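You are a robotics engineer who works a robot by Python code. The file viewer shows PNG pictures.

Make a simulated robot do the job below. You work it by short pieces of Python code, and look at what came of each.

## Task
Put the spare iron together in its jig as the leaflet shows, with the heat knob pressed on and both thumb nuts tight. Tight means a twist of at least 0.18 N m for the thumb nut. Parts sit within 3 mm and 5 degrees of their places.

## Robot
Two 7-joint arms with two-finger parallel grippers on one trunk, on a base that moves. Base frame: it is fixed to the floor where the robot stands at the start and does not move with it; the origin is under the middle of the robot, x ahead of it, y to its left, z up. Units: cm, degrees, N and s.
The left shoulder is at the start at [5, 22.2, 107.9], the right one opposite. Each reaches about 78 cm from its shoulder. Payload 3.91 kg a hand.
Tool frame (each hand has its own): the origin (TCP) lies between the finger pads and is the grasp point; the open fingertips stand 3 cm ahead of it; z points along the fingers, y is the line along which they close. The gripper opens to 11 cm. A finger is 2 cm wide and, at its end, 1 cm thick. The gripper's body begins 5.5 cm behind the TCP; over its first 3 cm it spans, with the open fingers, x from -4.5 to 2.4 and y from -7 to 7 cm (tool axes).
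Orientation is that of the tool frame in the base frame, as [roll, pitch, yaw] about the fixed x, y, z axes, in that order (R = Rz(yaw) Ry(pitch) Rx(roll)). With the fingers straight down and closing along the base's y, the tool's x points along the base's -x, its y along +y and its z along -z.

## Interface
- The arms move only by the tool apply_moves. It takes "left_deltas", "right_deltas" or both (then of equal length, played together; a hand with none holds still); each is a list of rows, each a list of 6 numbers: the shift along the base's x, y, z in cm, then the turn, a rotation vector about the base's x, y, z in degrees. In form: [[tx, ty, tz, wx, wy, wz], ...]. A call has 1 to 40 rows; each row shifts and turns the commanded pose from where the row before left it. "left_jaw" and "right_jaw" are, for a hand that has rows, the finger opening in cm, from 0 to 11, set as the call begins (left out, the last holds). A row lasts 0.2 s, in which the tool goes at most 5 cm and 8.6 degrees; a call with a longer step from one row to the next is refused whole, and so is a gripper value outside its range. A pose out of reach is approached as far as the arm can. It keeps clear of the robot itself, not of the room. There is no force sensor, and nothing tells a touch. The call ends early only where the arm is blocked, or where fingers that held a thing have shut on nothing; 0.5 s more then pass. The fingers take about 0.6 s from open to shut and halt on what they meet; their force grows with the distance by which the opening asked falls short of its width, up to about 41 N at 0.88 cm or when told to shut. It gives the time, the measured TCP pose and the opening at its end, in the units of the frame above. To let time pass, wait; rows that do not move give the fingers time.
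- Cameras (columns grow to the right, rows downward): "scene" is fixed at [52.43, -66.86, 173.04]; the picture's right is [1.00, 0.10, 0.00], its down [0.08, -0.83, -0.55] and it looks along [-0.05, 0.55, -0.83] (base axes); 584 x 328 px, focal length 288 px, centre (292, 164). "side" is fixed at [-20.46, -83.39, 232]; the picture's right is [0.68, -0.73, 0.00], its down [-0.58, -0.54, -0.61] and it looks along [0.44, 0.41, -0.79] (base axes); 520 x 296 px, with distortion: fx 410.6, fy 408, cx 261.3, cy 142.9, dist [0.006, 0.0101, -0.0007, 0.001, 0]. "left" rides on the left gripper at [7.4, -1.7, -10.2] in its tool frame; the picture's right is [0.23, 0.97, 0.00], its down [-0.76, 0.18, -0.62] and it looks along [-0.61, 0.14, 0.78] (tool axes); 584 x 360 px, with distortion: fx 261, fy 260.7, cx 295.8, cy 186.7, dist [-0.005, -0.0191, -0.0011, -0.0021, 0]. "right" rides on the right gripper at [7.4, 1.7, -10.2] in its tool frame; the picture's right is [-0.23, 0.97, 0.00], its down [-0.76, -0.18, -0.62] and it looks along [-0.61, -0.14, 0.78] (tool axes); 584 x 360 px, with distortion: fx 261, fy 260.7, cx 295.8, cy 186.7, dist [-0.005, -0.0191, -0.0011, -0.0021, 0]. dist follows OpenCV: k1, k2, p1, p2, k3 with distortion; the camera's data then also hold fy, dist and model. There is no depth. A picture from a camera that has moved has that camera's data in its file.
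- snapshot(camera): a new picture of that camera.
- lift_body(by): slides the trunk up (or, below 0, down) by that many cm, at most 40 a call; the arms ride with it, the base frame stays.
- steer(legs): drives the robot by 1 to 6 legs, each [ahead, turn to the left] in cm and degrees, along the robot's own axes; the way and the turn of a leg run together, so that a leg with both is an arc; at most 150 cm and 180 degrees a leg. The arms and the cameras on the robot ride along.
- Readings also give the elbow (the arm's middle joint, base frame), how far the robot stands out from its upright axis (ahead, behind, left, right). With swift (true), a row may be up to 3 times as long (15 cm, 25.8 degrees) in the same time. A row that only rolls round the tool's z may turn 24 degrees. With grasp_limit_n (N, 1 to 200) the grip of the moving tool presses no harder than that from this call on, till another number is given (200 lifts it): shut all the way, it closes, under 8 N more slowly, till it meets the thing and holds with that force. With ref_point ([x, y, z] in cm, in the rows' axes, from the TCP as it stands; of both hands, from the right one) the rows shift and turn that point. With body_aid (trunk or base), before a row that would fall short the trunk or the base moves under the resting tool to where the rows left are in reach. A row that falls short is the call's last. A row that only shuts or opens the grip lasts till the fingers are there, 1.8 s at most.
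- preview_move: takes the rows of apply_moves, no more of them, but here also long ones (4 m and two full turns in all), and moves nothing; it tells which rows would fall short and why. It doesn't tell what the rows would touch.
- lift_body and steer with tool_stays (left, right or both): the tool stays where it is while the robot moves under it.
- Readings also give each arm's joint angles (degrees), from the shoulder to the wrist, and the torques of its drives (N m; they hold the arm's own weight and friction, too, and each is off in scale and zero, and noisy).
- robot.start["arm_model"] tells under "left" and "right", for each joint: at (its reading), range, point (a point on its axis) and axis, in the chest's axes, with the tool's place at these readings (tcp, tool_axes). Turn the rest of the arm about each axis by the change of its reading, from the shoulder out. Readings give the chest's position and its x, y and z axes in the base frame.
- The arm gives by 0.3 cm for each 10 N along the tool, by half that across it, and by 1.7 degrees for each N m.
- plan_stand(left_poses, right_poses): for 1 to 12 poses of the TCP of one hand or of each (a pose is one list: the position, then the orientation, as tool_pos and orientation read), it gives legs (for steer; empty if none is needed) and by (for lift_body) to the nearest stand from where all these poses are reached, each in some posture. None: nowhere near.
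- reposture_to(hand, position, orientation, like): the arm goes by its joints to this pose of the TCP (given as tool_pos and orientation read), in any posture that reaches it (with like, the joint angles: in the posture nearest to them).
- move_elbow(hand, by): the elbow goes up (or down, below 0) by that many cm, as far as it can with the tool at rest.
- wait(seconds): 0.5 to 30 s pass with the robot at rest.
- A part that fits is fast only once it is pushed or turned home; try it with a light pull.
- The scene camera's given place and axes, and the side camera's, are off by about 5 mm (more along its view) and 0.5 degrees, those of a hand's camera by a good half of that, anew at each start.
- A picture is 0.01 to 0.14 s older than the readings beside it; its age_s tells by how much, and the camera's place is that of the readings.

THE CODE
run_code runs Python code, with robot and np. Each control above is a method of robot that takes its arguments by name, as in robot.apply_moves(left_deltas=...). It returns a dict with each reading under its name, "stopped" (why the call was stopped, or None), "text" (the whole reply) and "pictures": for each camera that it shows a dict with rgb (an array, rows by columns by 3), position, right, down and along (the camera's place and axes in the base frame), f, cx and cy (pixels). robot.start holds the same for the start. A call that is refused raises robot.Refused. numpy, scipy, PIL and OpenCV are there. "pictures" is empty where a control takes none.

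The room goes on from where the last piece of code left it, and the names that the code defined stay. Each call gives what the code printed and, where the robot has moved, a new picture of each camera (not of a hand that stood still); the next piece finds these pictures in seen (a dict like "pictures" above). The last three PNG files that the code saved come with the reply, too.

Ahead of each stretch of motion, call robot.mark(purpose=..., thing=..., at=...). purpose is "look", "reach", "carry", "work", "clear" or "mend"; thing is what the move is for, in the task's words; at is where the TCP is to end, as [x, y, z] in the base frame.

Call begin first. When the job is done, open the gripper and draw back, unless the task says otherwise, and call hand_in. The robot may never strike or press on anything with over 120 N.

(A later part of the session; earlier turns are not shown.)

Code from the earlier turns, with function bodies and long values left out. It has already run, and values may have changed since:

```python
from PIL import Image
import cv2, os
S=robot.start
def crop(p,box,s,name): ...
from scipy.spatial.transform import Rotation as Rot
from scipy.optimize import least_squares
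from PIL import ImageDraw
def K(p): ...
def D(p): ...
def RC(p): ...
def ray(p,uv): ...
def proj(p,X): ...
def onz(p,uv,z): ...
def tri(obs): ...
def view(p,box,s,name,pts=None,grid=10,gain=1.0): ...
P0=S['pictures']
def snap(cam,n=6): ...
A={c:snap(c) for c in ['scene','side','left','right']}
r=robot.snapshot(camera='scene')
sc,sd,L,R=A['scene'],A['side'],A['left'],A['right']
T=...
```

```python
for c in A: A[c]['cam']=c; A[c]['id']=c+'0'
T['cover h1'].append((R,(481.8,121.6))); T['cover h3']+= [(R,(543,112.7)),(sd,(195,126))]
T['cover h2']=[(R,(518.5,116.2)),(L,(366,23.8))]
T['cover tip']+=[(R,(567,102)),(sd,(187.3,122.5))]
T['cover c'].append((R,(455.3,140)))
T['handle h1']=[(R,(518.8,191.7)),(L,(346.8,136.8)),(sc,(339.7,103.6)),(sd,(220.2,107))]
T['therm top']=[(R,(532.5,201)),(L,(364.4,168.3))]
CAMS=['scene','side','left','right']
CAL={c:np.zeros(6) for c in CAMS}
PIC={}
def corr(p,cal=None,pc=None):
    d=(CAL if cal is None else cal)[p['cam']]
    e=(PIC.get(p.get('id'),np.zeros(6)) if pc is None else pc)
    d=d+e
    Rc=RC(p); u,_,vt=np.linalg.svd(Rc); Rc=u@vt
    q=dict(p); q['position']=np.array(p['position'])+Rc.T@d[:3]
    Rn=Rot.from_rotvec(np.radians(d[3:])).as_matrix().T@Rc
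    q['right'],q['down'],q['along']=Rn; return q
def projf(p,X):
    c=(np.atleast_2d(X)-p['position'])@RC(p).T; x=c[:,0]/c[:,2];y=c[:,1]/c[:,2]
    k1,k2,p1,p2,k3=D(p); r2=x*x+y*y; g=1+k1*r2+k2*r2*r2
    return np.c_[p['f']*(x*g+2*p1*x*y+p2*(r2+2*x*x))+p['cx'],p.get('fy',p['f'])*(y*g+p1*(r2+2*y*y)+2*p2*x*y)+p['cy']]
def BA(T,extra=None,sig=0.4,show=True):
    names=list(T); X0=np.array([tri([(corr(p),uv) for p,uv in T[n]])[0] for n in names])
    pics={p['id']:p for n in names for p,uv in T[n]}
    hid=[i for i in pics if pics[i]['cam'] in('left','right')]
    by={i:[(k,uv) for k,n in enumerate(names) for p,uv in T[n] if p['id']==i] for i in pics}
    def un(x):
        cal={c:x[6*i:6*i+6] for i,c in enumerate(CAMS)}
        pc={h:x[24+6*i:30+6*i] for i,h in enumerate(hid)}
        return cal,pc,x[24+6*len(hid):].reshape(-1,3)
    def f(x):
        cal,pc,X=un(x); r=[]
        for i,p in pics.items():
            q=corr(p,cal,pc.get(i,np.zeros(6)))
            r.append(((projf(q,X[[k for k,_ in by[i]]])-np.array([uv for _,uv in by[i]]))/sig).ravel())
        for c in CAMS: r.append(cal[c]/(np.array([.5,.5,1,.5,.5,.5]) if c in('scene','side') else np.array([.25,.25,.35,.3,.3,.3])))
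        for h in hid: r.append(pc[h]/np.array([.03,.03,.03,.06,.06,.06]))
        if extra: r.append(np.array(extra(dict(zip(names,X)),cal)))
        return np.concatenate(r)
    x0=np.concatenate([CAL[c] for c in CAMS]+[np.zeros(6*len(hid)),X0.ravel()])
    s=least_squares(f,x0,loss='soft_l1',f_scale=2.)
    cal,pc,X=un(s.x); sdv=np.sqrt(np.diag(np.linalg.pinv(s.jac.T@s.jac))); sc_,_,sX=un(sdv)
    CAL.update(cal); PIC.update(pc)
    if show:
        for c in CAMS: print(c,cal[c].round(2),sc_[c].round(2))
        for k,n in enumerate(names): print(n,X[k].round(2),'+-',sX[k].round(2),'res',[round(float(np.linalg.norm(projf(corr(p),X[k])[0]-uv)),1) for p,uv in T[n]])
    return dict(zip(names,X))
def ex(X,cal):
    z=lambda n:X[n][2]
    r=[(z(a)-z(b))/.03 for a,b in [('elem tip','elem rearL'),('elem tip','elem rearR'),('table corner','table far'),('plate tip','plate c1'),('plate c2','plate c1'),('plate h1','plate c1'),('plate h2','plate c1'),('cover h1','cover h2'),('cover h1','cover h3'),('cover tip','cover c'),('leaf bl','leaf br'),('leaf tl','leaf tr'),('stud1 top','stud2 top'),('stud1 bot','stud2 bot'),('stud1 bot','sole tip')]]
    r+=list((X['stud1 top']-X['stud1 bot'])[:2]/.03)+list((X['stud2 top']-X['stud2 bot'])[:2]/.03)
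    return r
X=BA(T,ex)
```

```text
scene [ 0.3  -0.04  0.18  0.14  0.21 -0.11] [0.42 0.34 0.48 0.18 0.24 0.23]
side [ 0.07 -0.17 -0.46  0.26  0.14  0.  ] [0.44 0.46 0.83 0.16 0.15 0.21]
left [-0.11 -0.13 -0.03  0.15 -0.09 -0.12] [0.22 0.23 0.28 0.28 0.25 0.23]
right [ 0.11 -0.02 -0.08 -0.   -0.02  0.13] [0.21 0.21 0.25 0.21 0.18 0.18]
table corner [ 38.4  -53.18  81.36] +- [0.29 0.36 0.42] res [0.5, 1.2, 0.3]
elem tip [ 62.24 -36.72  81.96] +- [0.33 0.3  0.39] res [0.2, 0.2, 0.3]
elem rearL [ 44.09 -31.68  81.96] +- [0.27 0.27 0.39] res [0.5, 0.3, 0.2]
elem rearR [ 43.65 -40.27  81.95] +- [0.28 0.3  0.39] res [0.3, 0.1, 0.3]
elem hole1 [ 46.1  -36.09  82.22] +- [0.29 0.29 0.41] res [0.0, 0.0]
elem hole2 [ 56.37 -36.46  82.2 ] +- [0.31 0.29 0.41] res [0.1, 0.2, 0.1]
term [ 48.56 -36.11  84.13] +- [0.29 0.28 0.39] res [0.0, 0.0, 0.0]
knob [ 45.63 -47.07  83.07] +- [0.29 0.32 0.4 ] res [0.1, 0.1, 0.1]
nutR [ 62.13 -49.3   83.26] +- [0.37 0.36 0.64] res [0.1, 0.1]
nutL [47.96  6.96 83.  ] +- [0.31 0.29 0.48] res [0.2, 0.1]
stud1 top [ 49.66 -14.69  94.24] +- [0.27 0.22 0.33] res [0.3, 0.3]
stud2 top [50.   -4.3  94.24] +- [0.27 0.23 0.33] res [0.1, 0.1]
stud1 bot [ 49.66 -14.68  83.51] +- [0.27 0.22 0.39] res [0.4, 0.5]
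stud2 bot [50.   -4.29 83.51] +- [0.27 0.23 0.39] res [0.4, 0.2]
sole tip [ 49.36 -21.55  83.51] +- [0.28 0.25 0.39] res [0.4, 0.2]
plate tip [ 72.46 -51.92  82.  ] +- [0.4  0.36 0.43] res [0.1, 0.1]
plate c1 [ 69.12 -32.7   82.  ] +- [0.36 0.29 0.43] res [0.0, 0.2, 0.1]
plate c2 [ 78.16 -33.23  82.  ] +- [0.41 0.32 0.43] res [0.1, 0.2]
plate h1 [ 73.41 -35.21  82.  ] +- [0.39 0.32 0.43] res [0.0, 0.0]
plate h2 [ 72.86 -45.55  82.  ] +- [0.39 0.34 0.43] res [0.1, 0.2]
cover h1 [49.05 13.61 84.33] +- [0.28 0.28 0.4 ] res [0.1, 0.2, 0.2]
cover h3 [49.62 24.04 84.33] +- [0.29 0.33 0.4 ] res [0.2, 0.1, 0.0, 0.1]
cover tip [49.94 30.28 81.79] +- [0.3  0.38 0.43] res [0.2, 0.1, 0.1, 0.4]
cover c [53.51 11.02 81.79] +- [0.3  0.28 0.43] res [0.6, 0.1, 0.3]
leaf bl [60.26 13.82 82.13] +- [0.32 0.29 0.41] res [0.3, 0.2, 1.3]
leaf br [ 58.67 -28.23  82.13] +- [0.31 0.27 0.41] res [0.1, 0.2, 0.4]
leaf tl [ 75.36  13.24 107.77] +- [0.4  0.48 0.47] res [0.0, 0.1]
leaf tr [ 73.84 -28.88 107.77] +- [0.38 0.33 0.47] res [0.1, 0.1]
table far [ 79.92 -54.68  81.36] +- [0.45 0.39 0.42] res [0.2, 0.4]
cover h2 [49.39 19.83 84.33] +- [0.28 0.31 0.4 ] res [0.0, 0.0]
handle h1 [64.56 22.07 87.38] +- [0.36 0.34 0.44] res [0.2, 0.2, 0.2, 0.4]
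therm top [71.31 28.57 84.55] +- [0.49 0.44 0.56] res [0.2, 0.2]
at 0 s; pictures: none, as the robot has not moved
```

```python
cL,cR,cS,cD=[corr(A[c]) for c in ['left','right','scene','side']]
zt=81.55
for uv in [(449,30),(400,120),(355,204),(290,193)]: print('L',uv,onz(cL,uv,zt).round(1))
for uv in [(583,85),(527,210),(420,76),(583,52),(111,139),(260,108)]: print('R',uv,onz(cR,uv,zt).round(1))
for uv in [(288.5,93.3),(335,97),(386,215),(390.5,316),(321,222.5),(377,228)]: print('S',uv,onz(cS,uv,zt).round(1))
print('handle h2',onz(cL,(328.8,186.8),87.38))
for uv in [(359.5,150.8),(371,161.5),(364.5,170),(354.3,162.3)]: print('therm',onz(cL,uv,83.2).round(2))
view(A['scene'],(90,0,360,270),4,'a.png',grid=20)
view(A['side'],(50,20,280,296),4,'b.png',grid=20)
view(A['left'],(335,135,385,185),20,'c.png',grid=5,gain=1.5)
def ps(**k):
    try:
        r=robot.plan_stand(**k); print(r['text'])
    except Exception as e: print('ERR',e)
ps(right_poses=[[73,-41,85.2,180,0,88]])
ps(right_poses=[[73,-41,85.2,180,0,178]])
ps(left_poses=[[71,28.5,85,180,0,180]])
ps(left_poses=[[71,28.5,85,180,0,180]],right_poses=[[73,-41,85.2,180,0,88]])
ps(right_poses=[[49,-36,85.5,180,0,178],[50,-7.5,99,180,0,88],[50,-7.5,87.5,180,0,88]])
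```

```text
L (449, 30) [47.3 32.7 81.6]
L (400, 120) [61.9 32.1 81.6]
L (355, 204) [82.7 31.6 81.6]
L (290, 193) [82.9 16.6 81.6]
R (583, 85) [47.3 32.6 81.6]
R (527, 210) [77.6 31.2 81.6]
R (420, 76) [39.9  3.7 81.6]
R (583, 52) [41.3 30.6 81.6]
R (111, 139) [ 38.4 -53.1  81.6]
R (260, 108) [ 39.1 -23.5  81.6]
S (288.5, 93.3) [42.  32.4 81.6]
S (335, 97) [63.1 32.1 81.6]
S (386, 215) [ 81.2 -23.7  81.6]
S (390.5, 316) [ 79.9 -54.7  81.6]
S (321, 222.5) [ 59.2 -28.6  81.6]
S (377, 228) [ 77.9 -28.7  81.6]
handle h2 [75.0644419  22.39993124 87.38      ]
therm [68.67 26.76 83.2 ]
therm [70.37 29.79 83.2 ]
therm [72.51 29.34 83.2 ]
therm [71.28 26.74 83.2 ]
legs: [[0.0, -18.4], [23.72, 0.0], [0.0, 18.4]]
by: 0.0
legs: [[0.0, -18.4], [23.72, 0.0], [0.0, 18.4]]
by: 0.0
legs: [[22.5, 0.0]]
by: 0.0
legs: [[0.0, -18.4], [23.72, 0.0], [0.0, 18.4]]
by: 0.0
legs: [[7.5, 0.0]]
by: 0.0
at 0 s; pictures: scene, side, a.png, b.png, c.png
```

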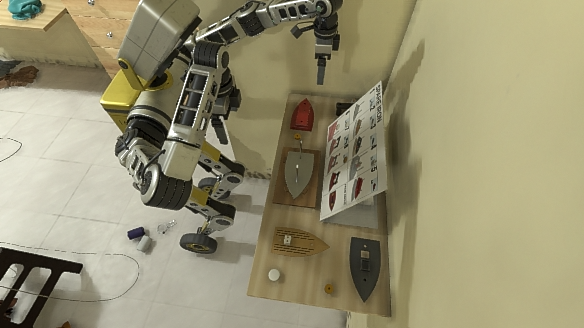

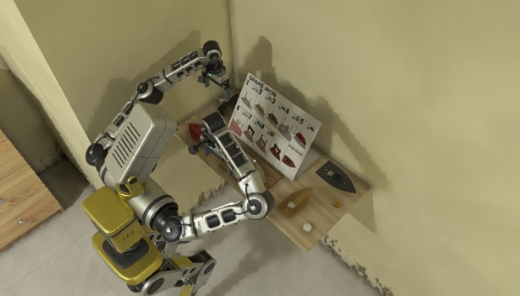

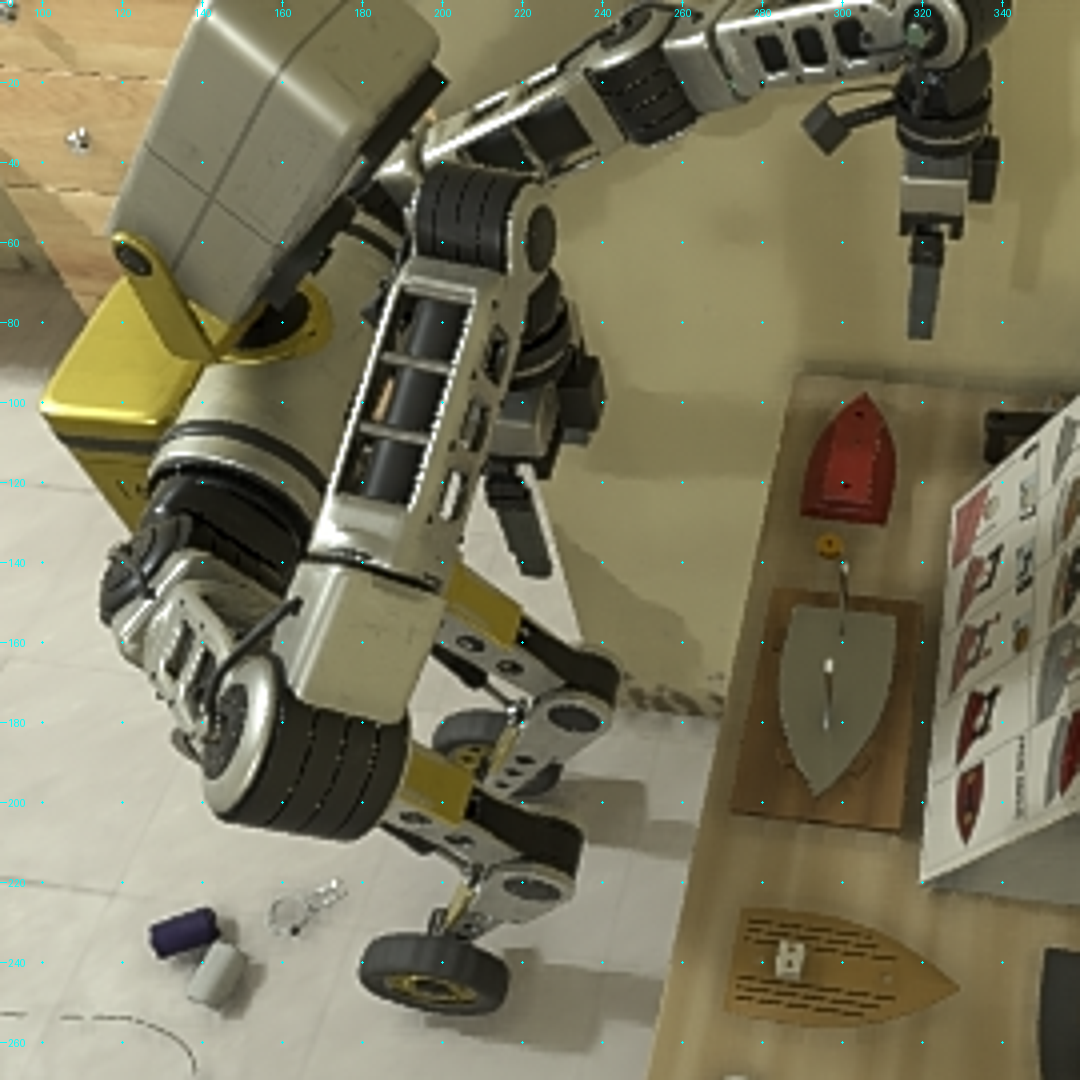

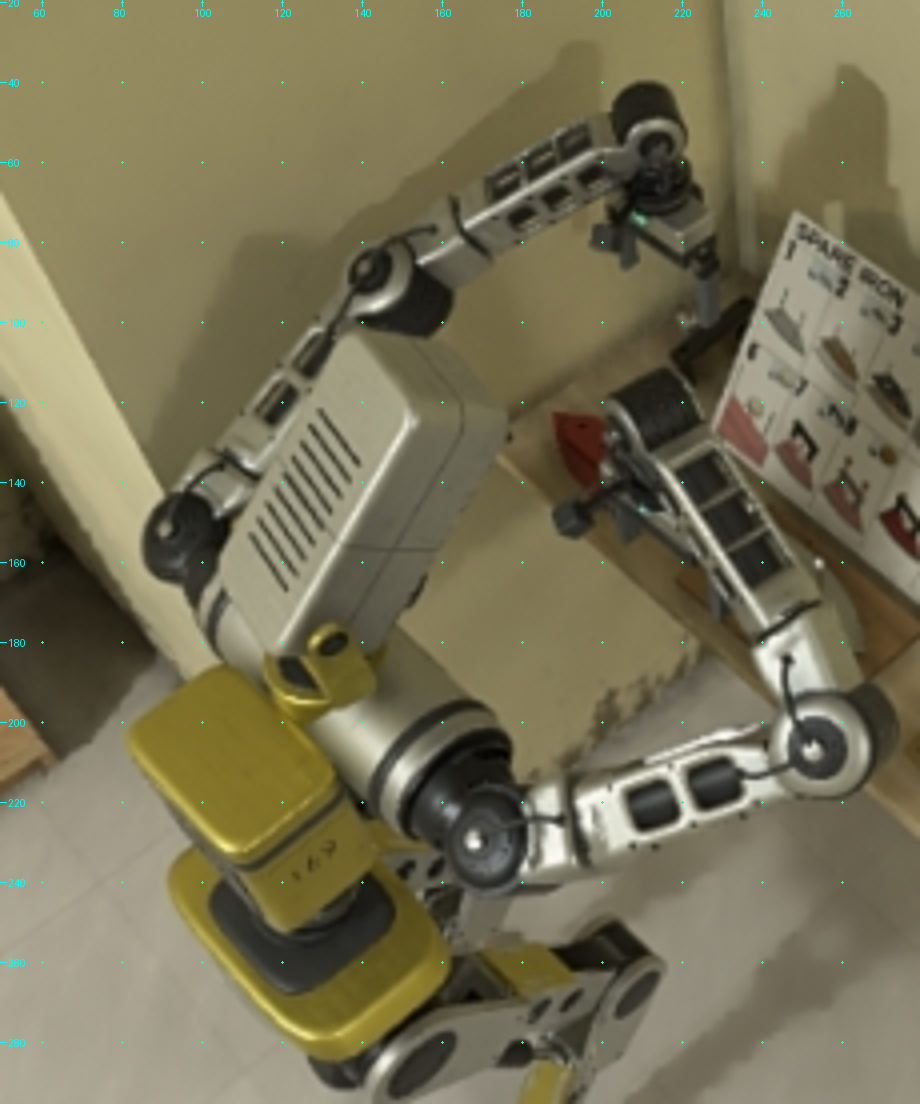

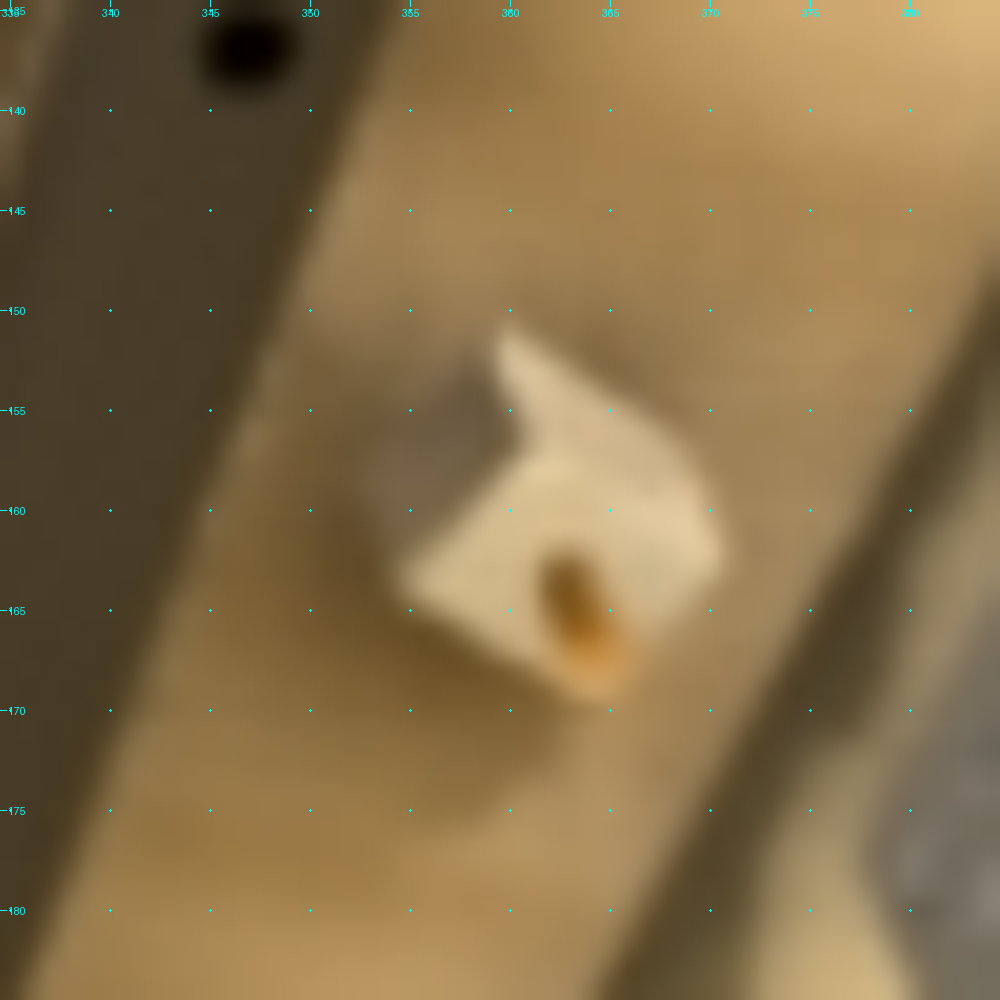

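```python
for n,uv,z in [('can',(135,233),3),('cup',(143,243),4),('glass',(165,226),3),('glass2',(174,222),3),('wheelR',(198,241),10),('wheelL',(213,188),10),('wall foot',(245,177),0),('wall foot',(268,179),0)]: print(n,onz(cS,uv,z).round(1))
print('knee',tri([(cS,(223,221)),(cD,(203,265))]))
print('wall end', onz(cD,(98,185),0), onz(cD,(210,195),0))
for uv in [(235,159),(220,117)]:
    o,d=ray(cS,uv); print((o+d*(33.8-o[1])/d[1]).round(1))
# gripper outline in tool frame from hand camera
def pose(r,h): return np.array(r[h+'_tool_pos'],float),Rot.from_euler('xyz',r[h+'_orientation'],degrees=True).as_matrix()
pl,Rl=pose(S,'left')
def tray(p,uv,P,Rm):
    o,d=ray(p,uv); return Rm.T@(o-P),Rm.T@d
for uv in [(89,200),(504,260),(38,263),(530,324)]:
    o,d=tray(A['left'],uv,pl,Rl); print(uv,(o+d*(2.4-o[0])/d[0]).round(2))
for uv in [(194,110),(194,140),(391,152),(378,177),(178,108),(403,154)]:
    o,d=tray(A['left'],uv,pl,Rl); print(uv,(o+d*(3-o[2])/d[2]).round(2))
r=robot.preview_move(left_deltas=[[-12,-5,-15,0,0,60]]); print({k:v for k,v in r.items() if k!='pictures'})
```

```text
can [-47.9 -13.8   3. ]
cup [-40.2 -19.6   4. ]
glass [-31.3  -7.6   3. ]
glass2 [-26.6  -4.5   3. ]
wheelR [ -5.8 -17.   10. ]
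wheelL [-5.8 17.9 10. ]
wall foot [10.7 33.9  0. ]
wall foot [27.  33.9  0. ]
knee (array([ 14.54, -14.35,  40.87]), array([ 0.4, -2.3,  1.5,  1.8]))
wall end [11.58559987 93.42090767  0.        ] [ 5.69381424e+01  3.35682465e+01 -2.84217094e-14]
[ 7.2 33.8 21.8]
[ 5.5 33.8 60.4]
(89, 200) [ 2.4  -5.37 -5.72]
(504, 260) [ 2.4   6.01 -5.54]
(38, 263) [ 2.4  -5.3  -7.45]
(530, 324) [ 2.4   5.39 -7.52]
(194, 110) [ 0.92 -5.6   3.  ]
(194, 140) [-0.89 -5.61  3.  ]
(391, 152) [0.93 5.62 3.  ]
(378, 177) [-0.93  5.63  3.  ]
(178, 108) [ 0.84 -6.41  3.  ]
(403, 154) [0.97 6.37 3.  ]
{'stopped': None, 'text': 'every row is in reach', 'every row is in reach': ''}
at 0 s; pictures: scene, side
```

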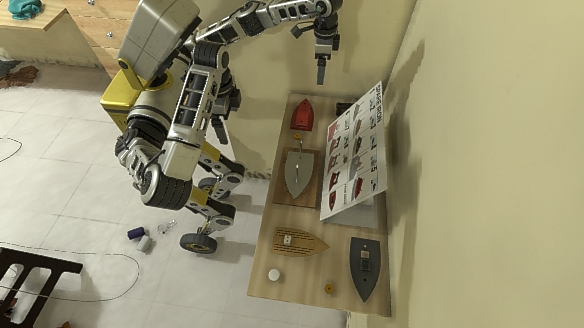

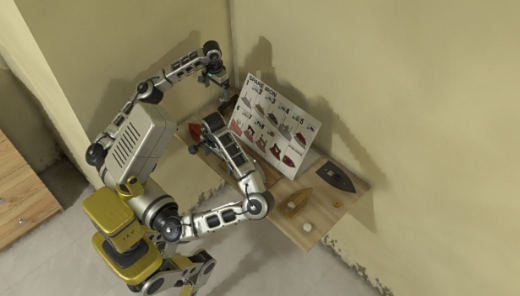

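```python
AM=S['arm_model']
def fk(h,q):
    m=AM[h]; Rm=np.eye(3); t=np.zeros(3); pts=[]
    for i in range(7):
        a=np.array(m['axis'][i]); a=a/np.linalg.norm(a); p=np.array(m['point'][i])
        pts.append(Rm@p+t)
        Ri=cv2.Rodrigues(a*np.radians(q[i]-m['at'][i]))[0]
        t=Rm@(p-Ri@p)+t; Rm=Rm@Ri
    return Rm@np.array(m['tcp'])+t,Rm@np.array(m['tool_axes']).T,np.array(pts)
def ori(yaw,lean=0):
    # lean>0: the wrist leans toward the camera side (tool +x)
    return (Rot.from_euler('z',yaw,degrees=True)*Rot.from_euler('y',lean,degrees=True)*Rot.from_euler('x',180,degrees=True)).as_matrix()
def ikall(h,P,Rm,chest,step=15):
    m=AM[h]; sg=1 if h=='left' else -1
    Pc=np.array(P)-chest; W=Pc-19.0*Rm[:,2]; Sh=np.array([5,22.22*sg,0]); d=np.linalg.norm(W-Sh)
    l1=np.linalg.norm(np.array(m['point'][3])-Sh); l2=np.linalg.norm(np.array(m['point'][5])-m['point'][3])
    if d>l1+l2-.2: return d,[]
    u=(W-Sh)/d; a=(l1*l1-l2*l2+d*d)/(2*d); rr=np.sqrt(l1*l1-a*a)
    dn=np.array([0,0,-1.])+u*u[2]; dn/=np.linalg.norm(dn); out=np.cross(u,dn)*sg
    res=[]; q0=np.array([40,10,0,70,0,100,0.]) 
    lo,hi=np.array(m['range']).T
    q0=np.array(m['at'],float)
    for sw in list(range(135,-31,-step)):
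        E=Sh+a*u+rr*(np.cos(np.radians(sw))*dn+np.sin(np.radians(sw))*out)
        def f(q):
            p,r_,pts=fk(h,q); return np.r_[p-Pc,20*Rot.from_matrix(r_@Rm.T).as_rotvec(),.5*(pts[3]-E)]
        s=least_squares(f,q0,max_nfev=30); q=(s.x+180)%360-180; q0=s.x
        ok=s.cost<.05 and np.all(q[:6]>=lo[:6]) and np.all(q[:6]<=hi[:6])
        if ok: res.append((sw,q.round(0),(E+chest).round(0)))
    return d,res
keys=[('right','elem',[49,-36,85.3],ori(178)),('right','elem hov',[50,-7.3,98.5],ori(88)),('right','elem dn',[50,-7.3,87.5],ori(88)),('right','plate',[73,-41.4,85.1],ori(88)),('right','knob',[45.6,-47,85],ori(88)),('right','nut2',[50,-4.3,96],ori(88)),
('left','therm',[70.6,27.3,85.2],ori(-110,22)),('left','therm pl',[48.5,-10.5,87.8],ori(178,22)),('left','cover',[49.3,18.8,86.3],ori(-93)),('left','cover hov',[49.8,-9.5,99.5],ori(88)),('left','handle',[69.8,22.2,89],ori(0)),('left','handle hov',[49.8,-9.5,102],ori(88)),('left','nutL',[48,7,85],ori(88))]
import time
for chest in [np.array([18,-14,120.])]:
  print(chest)
  for h,n,P,Rm in keys:
    d,res=ikall(h,P,Rm,chest)
    print(h,n,round(d,1))
    for r_ in res[::-1][:8:2]: print('    ',*r_)
```

```text
[ 18. -14. 120.]
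right elem 30.4
     45 [   7.   38.  -26.  126. -140.  109. -135.] [ 28. -54.  96.]
     75 [  34.   58.  -62.  126. -124.   89. -117.] [ 34. -60. 106.]
     105 [  84.   57. -119.  126. -114.   65. -104.] [ 40. -60. 117.]
right elem hov 39.6
     60 [  65.    0.  -72.  103. -112.  111.    6.] [ 50. -35. 108.]
     90 [ 88.   3. -93. 103. -93.  88.  12.] [ 53. -36. 119.]
     120 [ 110.   -2. -112.  103.  -74.   64.    9.] [ 51. -34. 129.]
right elem dn 41.8
     30 [  34.   -4.  -62.   97. -149.  114.  -16.] [ 41. -33.  96.]
     60 [  55.    3.  -82.   97. -124.   99.    1.] [ 48. -36. 103.]
     90 [  77.    2. -104.   97. -105.   78.   10.] [ 52. -35. 113.]
     120 [  98.   -7. -123.   97.  -86.   55.   12.] [ 52. -31. 123.]
right plate 52.7
     -30 [  47.  -10.   31.   60.  151.   99. -109.] [ 46. -32. 101.]
     45 [  49.   25.  -37.   60. -137.   95.  -73.] [ 45. -48. 103.]
     75 [  63.   34.  -70.   60. -112.   82.  -64.] [ 46. -51. 109.]
     105 [  80.   34. -106.   60.  -86.   67.  -62.] [ 48. -51. 115.]
right knob 29.7
     45 [ -15.   36.    7.  127. -141.  108.  -71.] [ 19. -54.  96.]
     75 [ -15.   62.   -8.  127. -125.   88.  -52.] [ 21. -62. 106.]
     105 [  59.   83.  -95.  127. -116.   65.  -38.] [ 28. -66. 117.]
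right nut2 42.1
     60 [  64.   -4.  -76.   96. -116.  107.    5.] [ 50. -32. 107.]
     90 [ 85.  -2. -95.  96. -95.  86.  11.] [ 53. -33. 117.]
     120 [ 107.   -8. -114.   96.  -75.   63.    9.] [ 51. -30. 128.]
left therm 49.9
     -30 [  41.   -7.   37.   71.  138.   84. -144.] [44.  6. 99.]
     0 [  34.    9.   13.   71.  162.   93. -128.] [41. 13. 97.]
     60 [  43.   41.  -42.   71. -148.   88.  -94.] [ 40.  27. 104.]
     90 [  64.   49.  -82.   71. -125.   76.  -81.] [ 42.  29. 111.]
left therm pl 29.9
     -30 [ -17.  -20.  -34.  127.  146.   97. -169.] [16. -3. 93.]
     45 [  34.   21.  -74.  127. -162.  108. -101.] [39. 17. 97.]
     75 [  62.   23.  -99.  127. -144.   95.  -77.] [ 48.  18. 107.]
     105 [  88.   13. -122.  127. -132.   77.  -57.] [ 52.  13. 118.]
left cover 31.9
     45 [  -5.   39.    1.  122. -138.  110.  -73.] [23. 27. 97.]
     75 [   2.   64.  -20.  122. -121.   89.  -56.] [ 25.  35. 107.]
     105 [  80.   78. -111.  122. -109.   65.  -45.] [ 31.  37. 118.]
left cover hov 32.2
     60 [  61.   20.  -65.  121. -108.  115.  179.] [ 48.  17. 107.]
     90 [  88.   26.  -92.  121.  -92.   89. -176.] [ 51.  19. 119.]
     120 [ 115.   19. -118.  121.  -77.   62. -179.] [ 49.  16. 131.]
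left handle 50.3
     -30 [ 48.  -4.  37.  70. 149. 107. -34.] [ 46.   7. 101.]
     45 [  44.   36.  -27.   70. -135.  102.    8.] [ 41.  25. 103.]
     75 [  60.   48.  -62.   70. -110.   87.   18.] [ 42.  29. 110.]
     105 [  85.   50. -106.   70.  -86.   70.   20.] [ 44.  30. 118.]
left handle hov 32.1
     75 [  77.   24.  -75.  121.  -96.  104. -177.] [ 50.  19. 114.]
     105 [ 105.   24. -103.  121.  -81.   78. -178.] [ 50.  19. 127.]
     135 [ 130.   14. -126.  121.  -63.   52.  174.] [ 46.  14. 138.]
left nutL 29.7
     45 [   7.   38.  -29.  127. -141.  108.  133.] [28. 26. 96.]
     75 [  35.   57.  -65.  127. -125.   88.  152.] [ 34.  32. 106.]
     105 [  84.   56. -120.  127. -116.   65.  166.] [ 41.  32. 117.]
at 0 s; pictures: none, as the robot has not moved
```

```python
for chest in [np.array([19,-22,108.]),np.array([19,-22,117.])]:
  print(chest)
  for h,n,P,Rm in keys:
    d,res=ikall(h,P,Rm,chest)
    print(h,n,round(d,1))
    for r_ in [x for x in res[::-1] if x[0]>=0][:6:2]: print('    ',*r_)
```

```text
[ 19. -22. 108.]
right elem 26.6
     60 [  49.   39.  -55.  134. -110.  114.  -97.] [ 43. -62.  93.]
     90 [ 85.  47. -94. 134. -97.  87. -91.] [ 46. -65. 106.]
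     120 [ 119.   37. -130.  134.  -87.   59.  -90.] [ 46. -61. 119.]
right elem hov 46.1
     75 [ 89. -15. -71.  84. -93. 109.  11.] [ 52. -35. 108.]
     105 [109. -12. -89.  84. -71.  89.   8.] [ 51. -36. 117.]
     135 [ 129.  -15. -107.   84.  -47.   71.   -3.] [ 46. -35. 125.]
right elem dn 45.2
     60 [  68.  -15.  -74.   87. -114.  109.    7.] [ 50. -35.  98.]
     90 [ 89. -12. -92.  87. -91.  89.  11.] [ 53. -36. 107.]
     120 [ 109.  -16. -109.   87.  -69.   68.    8.] [ 51. -34. 117.]
right plate 49.2
     45 [  59.   22.  -41.   74. -131.  112.  -57.] [ 49. -54.  95.]
     75 [  75.   32.  -73.   74. -105.   95.  -48.] [ 50. -58. 102.]
     105 [  96.   32. -108.   74.  -81.   77.  -48.] [ 50. -58. 110.]
right knob 22.1
     75 [  31.   69.  -38.  144. -104.  101.  -24.] [ 31. -72.  99.]
     105 [ 123.   71. -137.  144.  -96.   73.  -19.] [ 34. -72. 113.]
right nut2 48.2
     75 [ 87. -20. -74.  78. -96. 106.   9.] [ 51. -32. 107.]
     105 [107. -18. -91.  78. -73.  87.   7.] [ 51. -33. 116.]
     135 [ 126.  -21. -109.   78.  -48.   71.   -3.] [ 46. -32. 123.]
left therm 48.9
     0 [  44.   18.   17.   75.  164.  106. -141.] [45. 10. 89.]
     60 [  51.   52.  -36.   75. -140.   98. -105.] [40. 23. 97.]
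     90 [  80.   61.  -85.   75. -116.   83.  -94.] [ 40.  25. 105.]
left therm pl 20.5
left cover 31.5
     60 [  -9.   61.   21.  123. -109.  114.  -72.] [24. 27. 94.]
left cover hov 29.5
     75 [ 87.  38. -63. 127. -76. 112. 179.] [ 49.  17. 107.]
     105 [121.  42. -99. 127. -65.  86. 170.] [ 44.  19. 120.]
     135 [ 151.   31. -132.  127.  -48.   63.  155.] [ 38.  14. 130.]
left handle 50.8
     45 [  56.   45.  -25.   68. -129.  114.    0.] [43. 21. 98.]
     75 [  75.   57.  -65.   68. -102.   98.    8.] [ 41.  24. 104.]
     105 [ 105.   57. -116.   68.  -78.   82.    8.] [ 41.  24. 112.]
left handle hov 30.5
     75 [ 90.  37. -61. 125. -72. 113. 180.] [ 49.  17. 109.]
     105 [124.  42. -98. 125. -61.  89. 169.] [ 44.  19. 121.]
     135 [ 154.   31. -131.  125.  -44.   67.  152.] [ 37.  14. 131.]
left nutL 25.3
     60 [  10.   58.   -9.  137. -110.  114.  136.] [29. 25. 93.]
     90 [ 64.  82. -73. 137. -99.  87. 143.] [ 30.  29. 106.]
[ 19. -22. 117.]
right elem 29.2
     45 [  24.   33.  -46.  128. -136.  114. -115.] [ 36. -59.  94.]
     75 [  54.   46.  -81.  128. -119.   92.  -98.] [ 42. -64. 104.]
     105 [  90.   41. -120.  128. -109.   67.  -87.] [ 48. -62. 116.]
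right elem hov 45.2
     60 [  70.  -15.  -72.   87. -112.  111.    7.] [ 51. -35. 108.]
     90 [ 90. -12. -89.  87. -90.  90.  11.] [ 53. -36. 117.]
     120 [ 111.  -15. -107.   87.  -67.   70.    7.] [ 51. -35. 127.]
right elem dn 46.4
     30 [  40.  -18.  -65.   83. -148.  114.  -11.] [ 43. -33.  96.]
     60 [  60.  -12.  -83.   83. -121.   99.    3.] [ 49. -36. 103.]
     90 [  80.  -13. -101.   83.  -99.   80.   10.] [ 52. -36. 112.]
right plate 50.7
     30 [  46.   14.  -28.   68. -150.  106.  -68.] [ 46. -50.  98.]
     60 [  58.   26.  -57.   68. -123.   94.  -55.] [ 48. -56. 103.]
     90 [ 76.  30. -91.  68. -99.  78. -49.] [ 50. -57. 110.]
right knob 25.4
     45 [  -5.   40.  -12.  137. -139.  114.  -49.] [ 24. -63.  94.]
     75 [  15.   65.  -41.  137. -124.   92.  -30.] [ 29. -71. 104.]
     105 [  90.   70. -124.  137. -116.   68.  -16.] [ 36. -72. 116.]
right nut2 47.7
     60 [  68.  -20.  -75.   79. -115.  107.    5.] [ 50. -32. 107.]
     90 [ 88. -18. -92.  79. -92.  88.   9.] [ 52. -33. 116.]
     120 [ 108.  -22. -109.   79.  -68.   69.    6.] [ 50. -32. 125.]
left therm 50.7
     45 [  37.   40.  -19.   68. -157.   91. -112.] [ 40.  19. 100.]
     75 [  51.   54.  -54.   68. -133.   81.  -98.] [ 40.  23. 106.]
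     105 [  80.   57. -103.   68. -111.   67.  -89.] [ 42.  24. 113.]
left therm pl 23.4
     45 [  24.   34.  -59.  141. -160.  110. -111.] [35. 16. 94.]
     75 [  58.   42.  -92.  141. -145.   96.  -85.] [ 44.  18. 105.]
     105 [  92.   33. -124.  141. -137.   78.  -63.] [ 50.  15. 117.]
left cover 33.5
     45 [  -9.   41.   19.  118. -134.  114.  -87.] [22. 20. 95.]
     75 [ -20.   65.   11.  118. -115.   92.  -72.] [ 22.  27. 105.]
left cover hov 27.6
left handle 51.6
     30 [  44.   34.   -7.   65. -149.  109.   -9.] [ 42.  17. 100.]
     60 [  52.   49.  -38.   65. -121.   97.    3.] [ 41.  22. 106.]
     90 [ 74.  57. -82.  65. -95.  82.   8.] [ 41.  24. 112.]
left handle hov 27.9
left nutL 28.1
     45 [  -5.   40.   -4.  131. -137.  113.  117.] [24. 19. 94.]
     75 [   6.   66.  -26.  131. -121.   92.  135.] [ 27.  27. 104.]
     105 [  90.   76. -121.  131. -111.   67.  147.] [ 33.  29. 116.]
at 0 s; pictures: none, as the robot has not moved
```

```python
ST={}
def upd(r,show=True):
    global ST
    ST=r
    if show:
        print('t',r['clock'],'stopped:',r['stopped'])
        for h in('left','right'): print(' ',h,r[h+'_tool_pos'],r[h+'_orientation'],'open',r[h+'_opening'],'elb',r[h+'_elbow'],'\n     q',r[h+'_joint angles'],'tq',r[h+'_joint torques'])
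        print('  base',r['robot x, y, heading'],'chest',r['chest position'],'out',r['stands out'])
    return r
robot.mark(purpose='reach',thing='heating element',at=[47,-36,115.8])
r=upd(robot.steer(legs=[[5,-62],[17.7,0],[5,62]]))
print(r['text'])
```

```text
t 7.2 stopped: None
  left [70.9, -11.13, 115.18] [179.9, -0.1, 177.8] open 11.0 elb [48.08, 1.46, 121.93] 
     q [117.0, 5.7, -87.2, 33.7, -78.7, 115.1, -148.7] tq [14.5, 1.22, 2.51, -1.33, -0.02, 0.12, -0.1]
  right [45.7, -36.93, 115.82] [-179.9, 0.0, 177.8] open 11.0 elb [38.57, -61.54, 121.47] 
     q [123.1, 40.6, -73.4, 107.8, -50.8, 115.2, -99.8] tq [10.2, -1.61, 3.97, -2.96, 0.04, 0.05, -0.08]
  base [15.77, -20.46, -1.9] chest [15.68, -20.4, 107.87] out [59.4, 29.3, 29.4, 46.7]
clock: 7.2
left_tool_pos: [70.9, -11.13, 115.18]
left_orientation: [179.9, -0.1, 177.8]
left_opening: 11.0
left_joint angles: [117.0, 5.7, -87.2, 33.7, -78.7, 115.1, -148.7]
left_joint torques: [14.5, 1.22, 2.51, -1.33, -0.02, 0.12, -0.1]
left_elbow: [48.08, 1.46, 121.93]
right_tool_pos: [45.7, -36.93, 115.82]
right_orientation: [-179.9, 0.0, 177.8]
right_opening: 11.0
right_joint angles: [123.1, 40.6, -73.4, 107.8, -50.8, 115.2, -99.8]
right_joint torques: [10.2, -1.61, 3.97, -2.96, 0.04, 0.05, -0.08]
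right_elbow: [38.57, -61.54, 121.47]
trunk travel left (down, up): [-32.1, 16.1]
robot x, y, heading: [15.77, -20.46, -1.9]
stands out: [59.4, 29.3, 29.4, 46.7]
chest position: [15.68, -20.4, 107.87]
chest axes: [[0.9992, -0.0388, 0.0], [0.0388, 0.9992, -0.0001], [0.0, 0.0001, 1.0]]
at 7 s; pictures: scene, right, left, side
```

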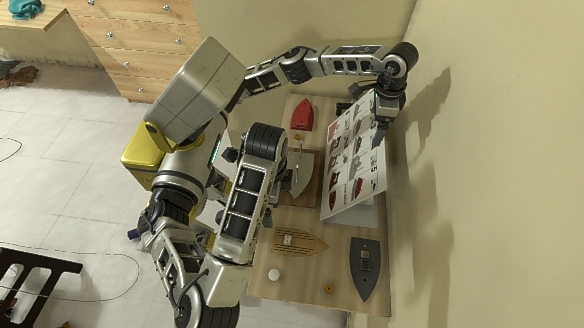

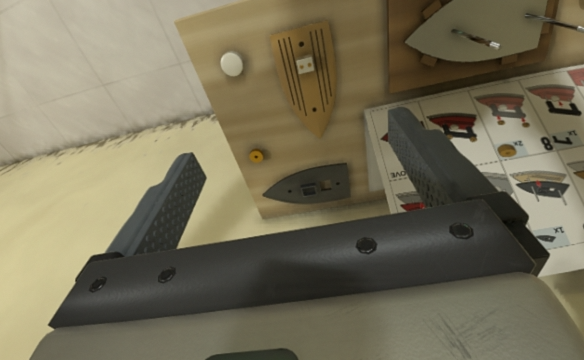

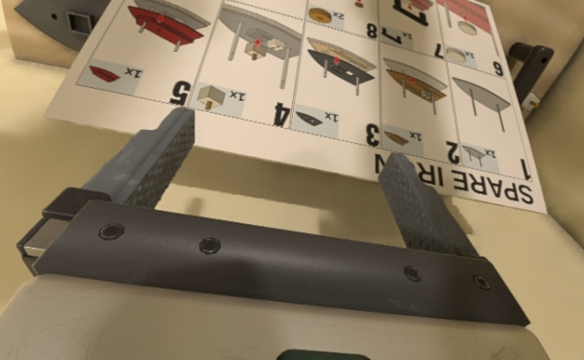

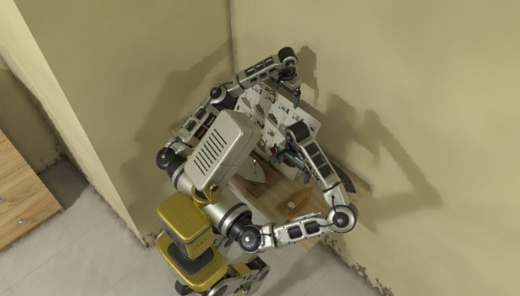

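```python
PICS={}
def shot(cam,id,n=5):
    p=snap(cam,n); p['cam']=cam; p['id']=id
    if cam in('left','right'): p['tool']=pose(ST,cam)
    PICS[id]=p; return p
R1=shot('right','R1'); L1=shot('left','L1')
print(R1['position'],R1['right'],R1['along'],seen['right']['position'])
view(L1,(0,0,584,200),3,'a.png',grid=0).rotate(180).save('a.png')
view(R1,(210,10,380,215),6,'b.png',gain=1.4)
view(R1,(380,0,584,110),7,'c.png',gain=1.4)
```

```text
[ 38.41 -34.78 126.03] [ 2.651e-01  9.643e-01 -7.000e-04] [ 0.6015 -0.166  -0.7814] [ 38.41 -34.78 126.03]
at 7 s; pictures: a.png, b.png, c.png
```

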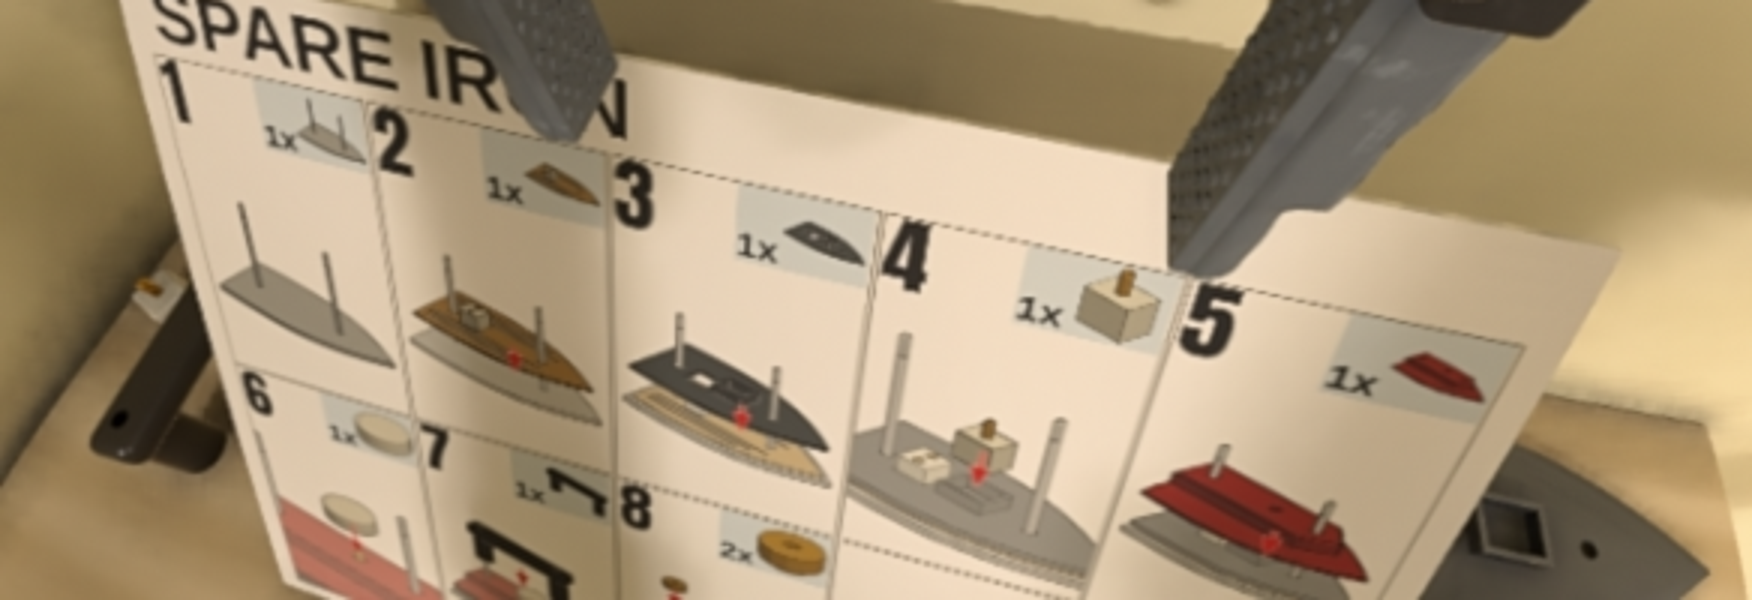

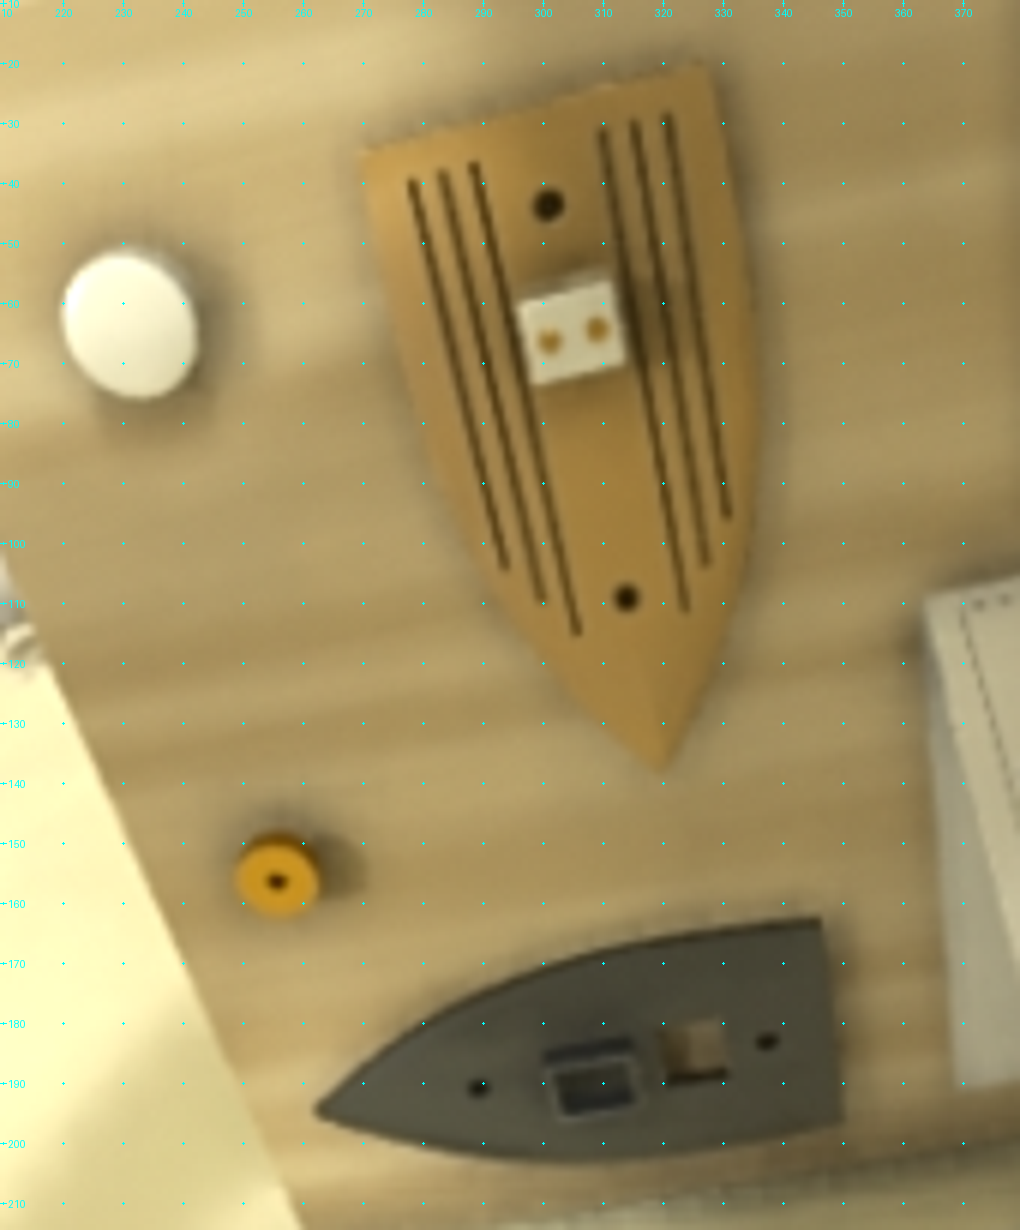

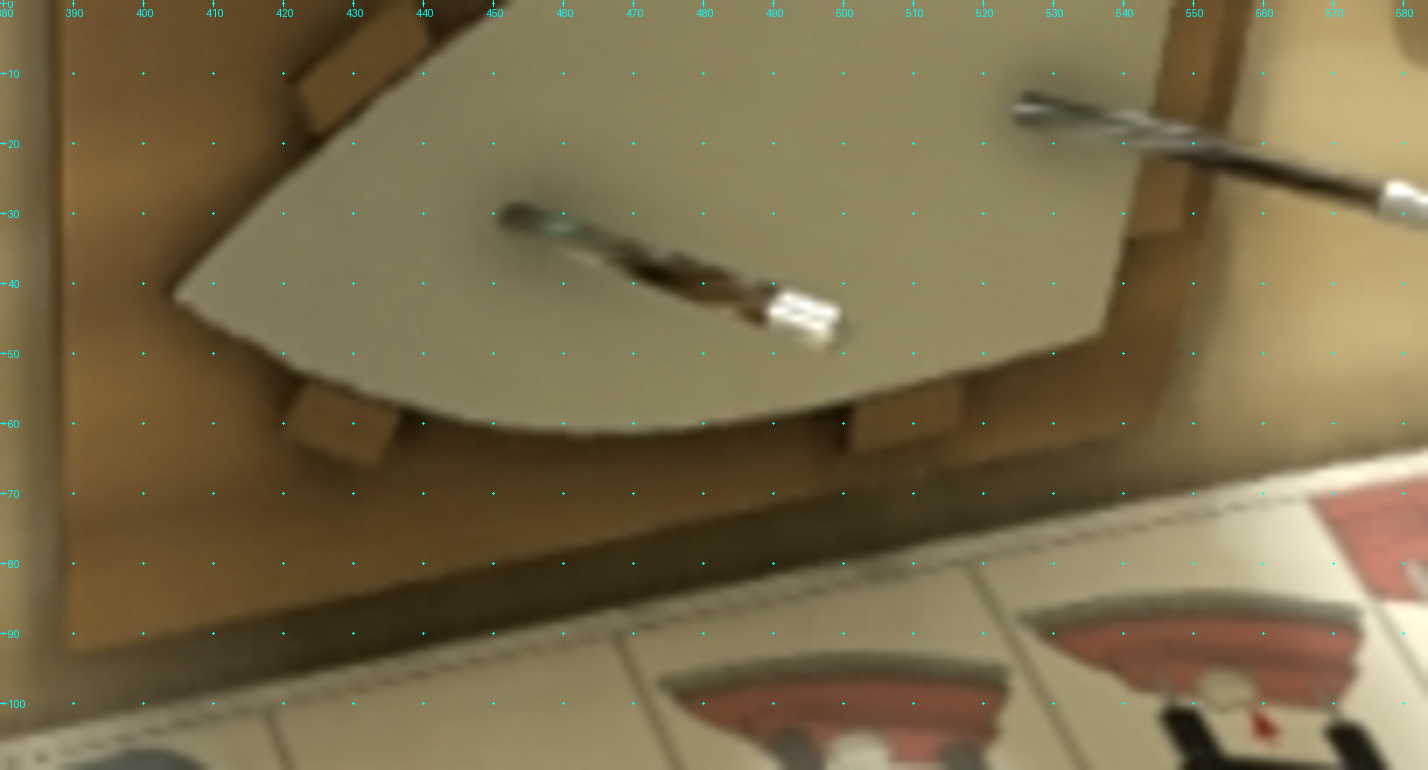

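```python
from scipy import ndimage as ni
def blob(p,uv,r,ch=None,dark=True,fr=.5):
    a=np.asarray(p['rgb'],float); g=a.mean(2) if ch is None else a@np.array(ch,float)
    s=8; n=int(2*r*s)+1; us=uv[0]+(np.arange(n)-(n-1)/2)/s; vs=uv[1]+(np.arange(n)-(n-1)/2)/s
    U,V=np.meshgrid(us,vs); w=ni.map_coordinates(g,[V,U],order=3,mode='nearest')
    if not dark: w=-w
    d=np.hypot(U-uv[0],V-uv[1]); bg=np.median(w[(d>.8*r)&(d<r)]); fg=np.percentile(w[d<.35*r],25)
    m=(w<fg+(bg-fg)*fr)&(d<r); lab,_=ni.label(m); k=np.bincount(lab[(d<.5*r)&m]).argmax(); m=ni.binary_fill_holes(lab==k)
    c=np.array([U[m].mean(),V[m].mean()]); ev=np.linalg.eigvalsh(np.cov(U[m],V[m]))
    blob.ax=(4*np.sqrt(ev)).round(2); blob.pts=np.c_[U[m&~ni.binary_erosion(m)],V[m&~ni.binary_erosion(m)]]
    return tuple(c.round(2))
def add(n,p,uv):
    T[n]=[o for o in T.get(n,[]) if o[0]['id']!=p['id']]+[(p,tuple(uv))]
for n,uv,r,ch in [('elem hole1',(301,43.7),5,None),('elem hole2',(314,109),5,None),('nutR',(255.6,156.3),3.5,None),('plate h1',(337.3,183),3.5,None),('plate h2',(289.2,190.7),3.5,None)]:
    b=blob(R1,uv,r,ch); print(n,b,blob.ax); add(n,R1,b)
add('knob',R1,(231,63.7)); add('elem tip',R1,(319.8,138.3)); add('elem rearL',R1,(327.3,20)); add('elem rearR',R1,(269.2,34.8)); add('term',R1,(305,65.3))
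add('plate tip',R1,(261.3,194.8)); add('plate c1',R1,(346.5,163.3)); add('plate c2',R1,(350.3,196.5))
add('sole tip',R1,(404,42)); add('stud1 top',R1,(497.3,46)); add('stud1 bot',R1,(453,30.3)); add('stud2 bot',R1,(526.5,15))
add('leaf br',R1,(363.5,109))
add('plate h2',L1,blob(L1,(53.7,16),6)); print(blob.ax)
add('plate tip',L1,(14,8.5)); add('handle h1',L1,blob(L1,(543.8,59.7),4.5)); add('therm top',L1,(537,104.7)); add('leaf tr',L1,(44.3,116)); add('leaf tl',L1,(546.5,213))
X=BA(T,ex)
view(L1,(0,0,110,70),10,'a.png',gain=1.5)
view(L1,(495,30,560,125),11,'b.png',gain=1.5,grid=5)
a=view(R1,(160,140,220,200),10,'c.png',gain=1.5,grid=5); b=view(R1,(375,95,435,155),10,'c.png',gain=1.5,grid=5)
def cat(ims,name):
    W=sum(i.width for i in ims);H=max(i.height for i in ims); o=Image.new('RGB',(W,H)); x=0
    for i in ims: o.paste(i,(x,0)); x+=i.width
    o.save(name)
cat([a,b],'c.png')
```

```text
elem hole1 (np.float64(301.01), np.float64(43.74)) [4.67 5.25]
elem hole2 (np.float64(313.96), np.float64(109.21)) [3.78 4.14]
nutR (np.float64(255.73), np.float64(156.48)) [2.59 3.28]
plate h1 (np.float64(337.38), np.float64(183.15)) [2.59 3.65]
plate h2 (np.float64(289.35), np.float64(190.88)) [2.78 3.43]
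[4.32 6.42]
scene [ 0.29 -0.45  0.19 -0.01  0.22 -0.21] [0.34 0.31 0.29 0.16 0.2  0.15]
side [-0.14 -0.29 -0.32  0.28  0.2  -0.14] [0.42 0.47 0.47 0.16 0.15 0.14]
left [-0.24 -0.24  0.07  0.18 -0.01  0.03] [0.22 0.21 0.25 0.22 0.19 0.13]
right [ 0.1   0.04 -0.07 -0.11 -0.01  0.  ] [0.2  0.2  0.24 0.16 0.15 0.12]
table corner [ 38.51 -53.09  81.64] +- [0.25 0.25 0.31] res [0.4, 1.2, 0.3]
elem tip [ 62.27 -36.63  82.26] +- [0.26 0.23 0.27] res [0.2, 0.2, 0.3, 0.1]
elem rearL [ 44.1  -31.61  82.26] +- [0.24 0.22 0.27] res [0.5, 0.4, 0.3, 0.2]
elem rearR [ 43.7  -40.2   82.26] +- [0.24 0.22 0.27] res [0.4, 0.2, 0.3, 0.1]
elem hole1 [ 46.05 -35.99  82.56] +- [0.24 0.22 0.3 ] res [0.4, 0.3, 0.4]
elem hole2 [ 56.4  -36.4   82.48] +- [0.25 0.23 0.3 ] res [0.1, 0.2, 0.1, 0.0]
term [ 48.62 -36.07  84.39] +- [0.24 0.22 0.29] res [0.1, 0.1, 0.1, 0.2]
knob [ 45.7  -46.97  83.34] +- [0.24 0.23 0.29] res [0.1, 0.1, 0.0, 0.1]
nutR [ 62.17 -49.19  83.56] +- [0.27 0.24 0.33] res [0.1, 0.1, 0.0]
nutL [47.93  6.85 83.25] +- [0.29 0.27 0.38] res [0.2, 0.1]
stud1 top [ 49.63 -14.68  94.44] +- [0.23 0.22 0.25] res [0.4, 0.4, 0.1]
stud2 top [49.99 -4.35 94.44] +- [0.25 0.22 0.25] res [0.2, 0.2]
stud1 bot [ 49.63 -14.67  83.8 ] +- [0.24 0.22 0.26] res [0.3, 0.5, 0.2]
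stud2 bot [50.   -4.35 83.8 ] +- [0.25 0.22 0.26] res [0.4, 0.4, 0.2]
sole tip [ 49.4  -21.52  83.8 ] +- [0.24 0.22 0.26] res [0.5, 0.1, 0.2]
plate tip [ 72.42 -51.81  82.49] +- [0.27 0.26 0.28] res [0.1, 0.1, 0.5, 0.4]
plate c1 [ 69.03 -32.62  82.5 ] +- [0.27 0.24 0.28] res [0.2, 0.2, 0.5, 0.0]
plate c2 [ 78.06 -33.14  82.49] +- [0.29 0.25 0.28] res [0.3, 0.2, 0.2]
plate h1 [ 73.44 -35.21  82.5 ] +- [0.28 0.24 0.28] res [0.3, 0.2, 0.4]
plate h2 [ 72.82 -45.65  82.52] +- [0.27 0.24 0.28] res [0.4, 0.6, 0.2, 0.4]
cover h1 [49.03 13.53 84.51] +- [0.26 0.23 0.29] res [0.2, 0.1, 0.0]
cover h3 [49.59 23.9  84.51] +- [0.27 0.25 0.29] res [0.2, 0.0, 0.1, 0.1]
cover tip [49.9  30.11 81.98] +- [0.28 0.28 0.31] res [0.2, 0.1, 0.1, 0.4]
cover c [53.45 10.95 81.99] +- [0.27 0.24 0.31] res [0.7, 0.2, 0.5]
leaf bl [60.11 13.72 82.42] +- [0.28 0.25 0.29] res [0.3, 0.3, 1.5]
leaf br [ 58.65 -28.14  82.42] +- [0.26 0.23 0.29] res [0.1, 0.3, 0.5, 0.2]
leaf tl [ 75.28  13.32 108.12] +- [0.27 0.3  0.25] res [0.5, 0.3, 0.2]
leaf tr [ 73.78 -28.76 108.12] +- [0.24 0.22 0.25] res [0.2, 0.1, 0.0]
table far [ 79.97 -54.54  81.63] +- [0.32 0.27 0.31] res [0.1, 0.3]
cover h2 [49.36 19.71 84.51] +- [0.26 0.24 0.29] res [0.1, 0.0]
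handle h1 [64.47 21.95 87.53] +- [0.28 0.25 0.29] res [0.2, 0.2, 0.3, 0.3, 0.2]
therm top [70.76 28.08 85.13] +- [0.31 0.27 0.31] res [0.2, 0.7, 0.4]
at 7 s; pictures: a.png, b.png, c.png
```

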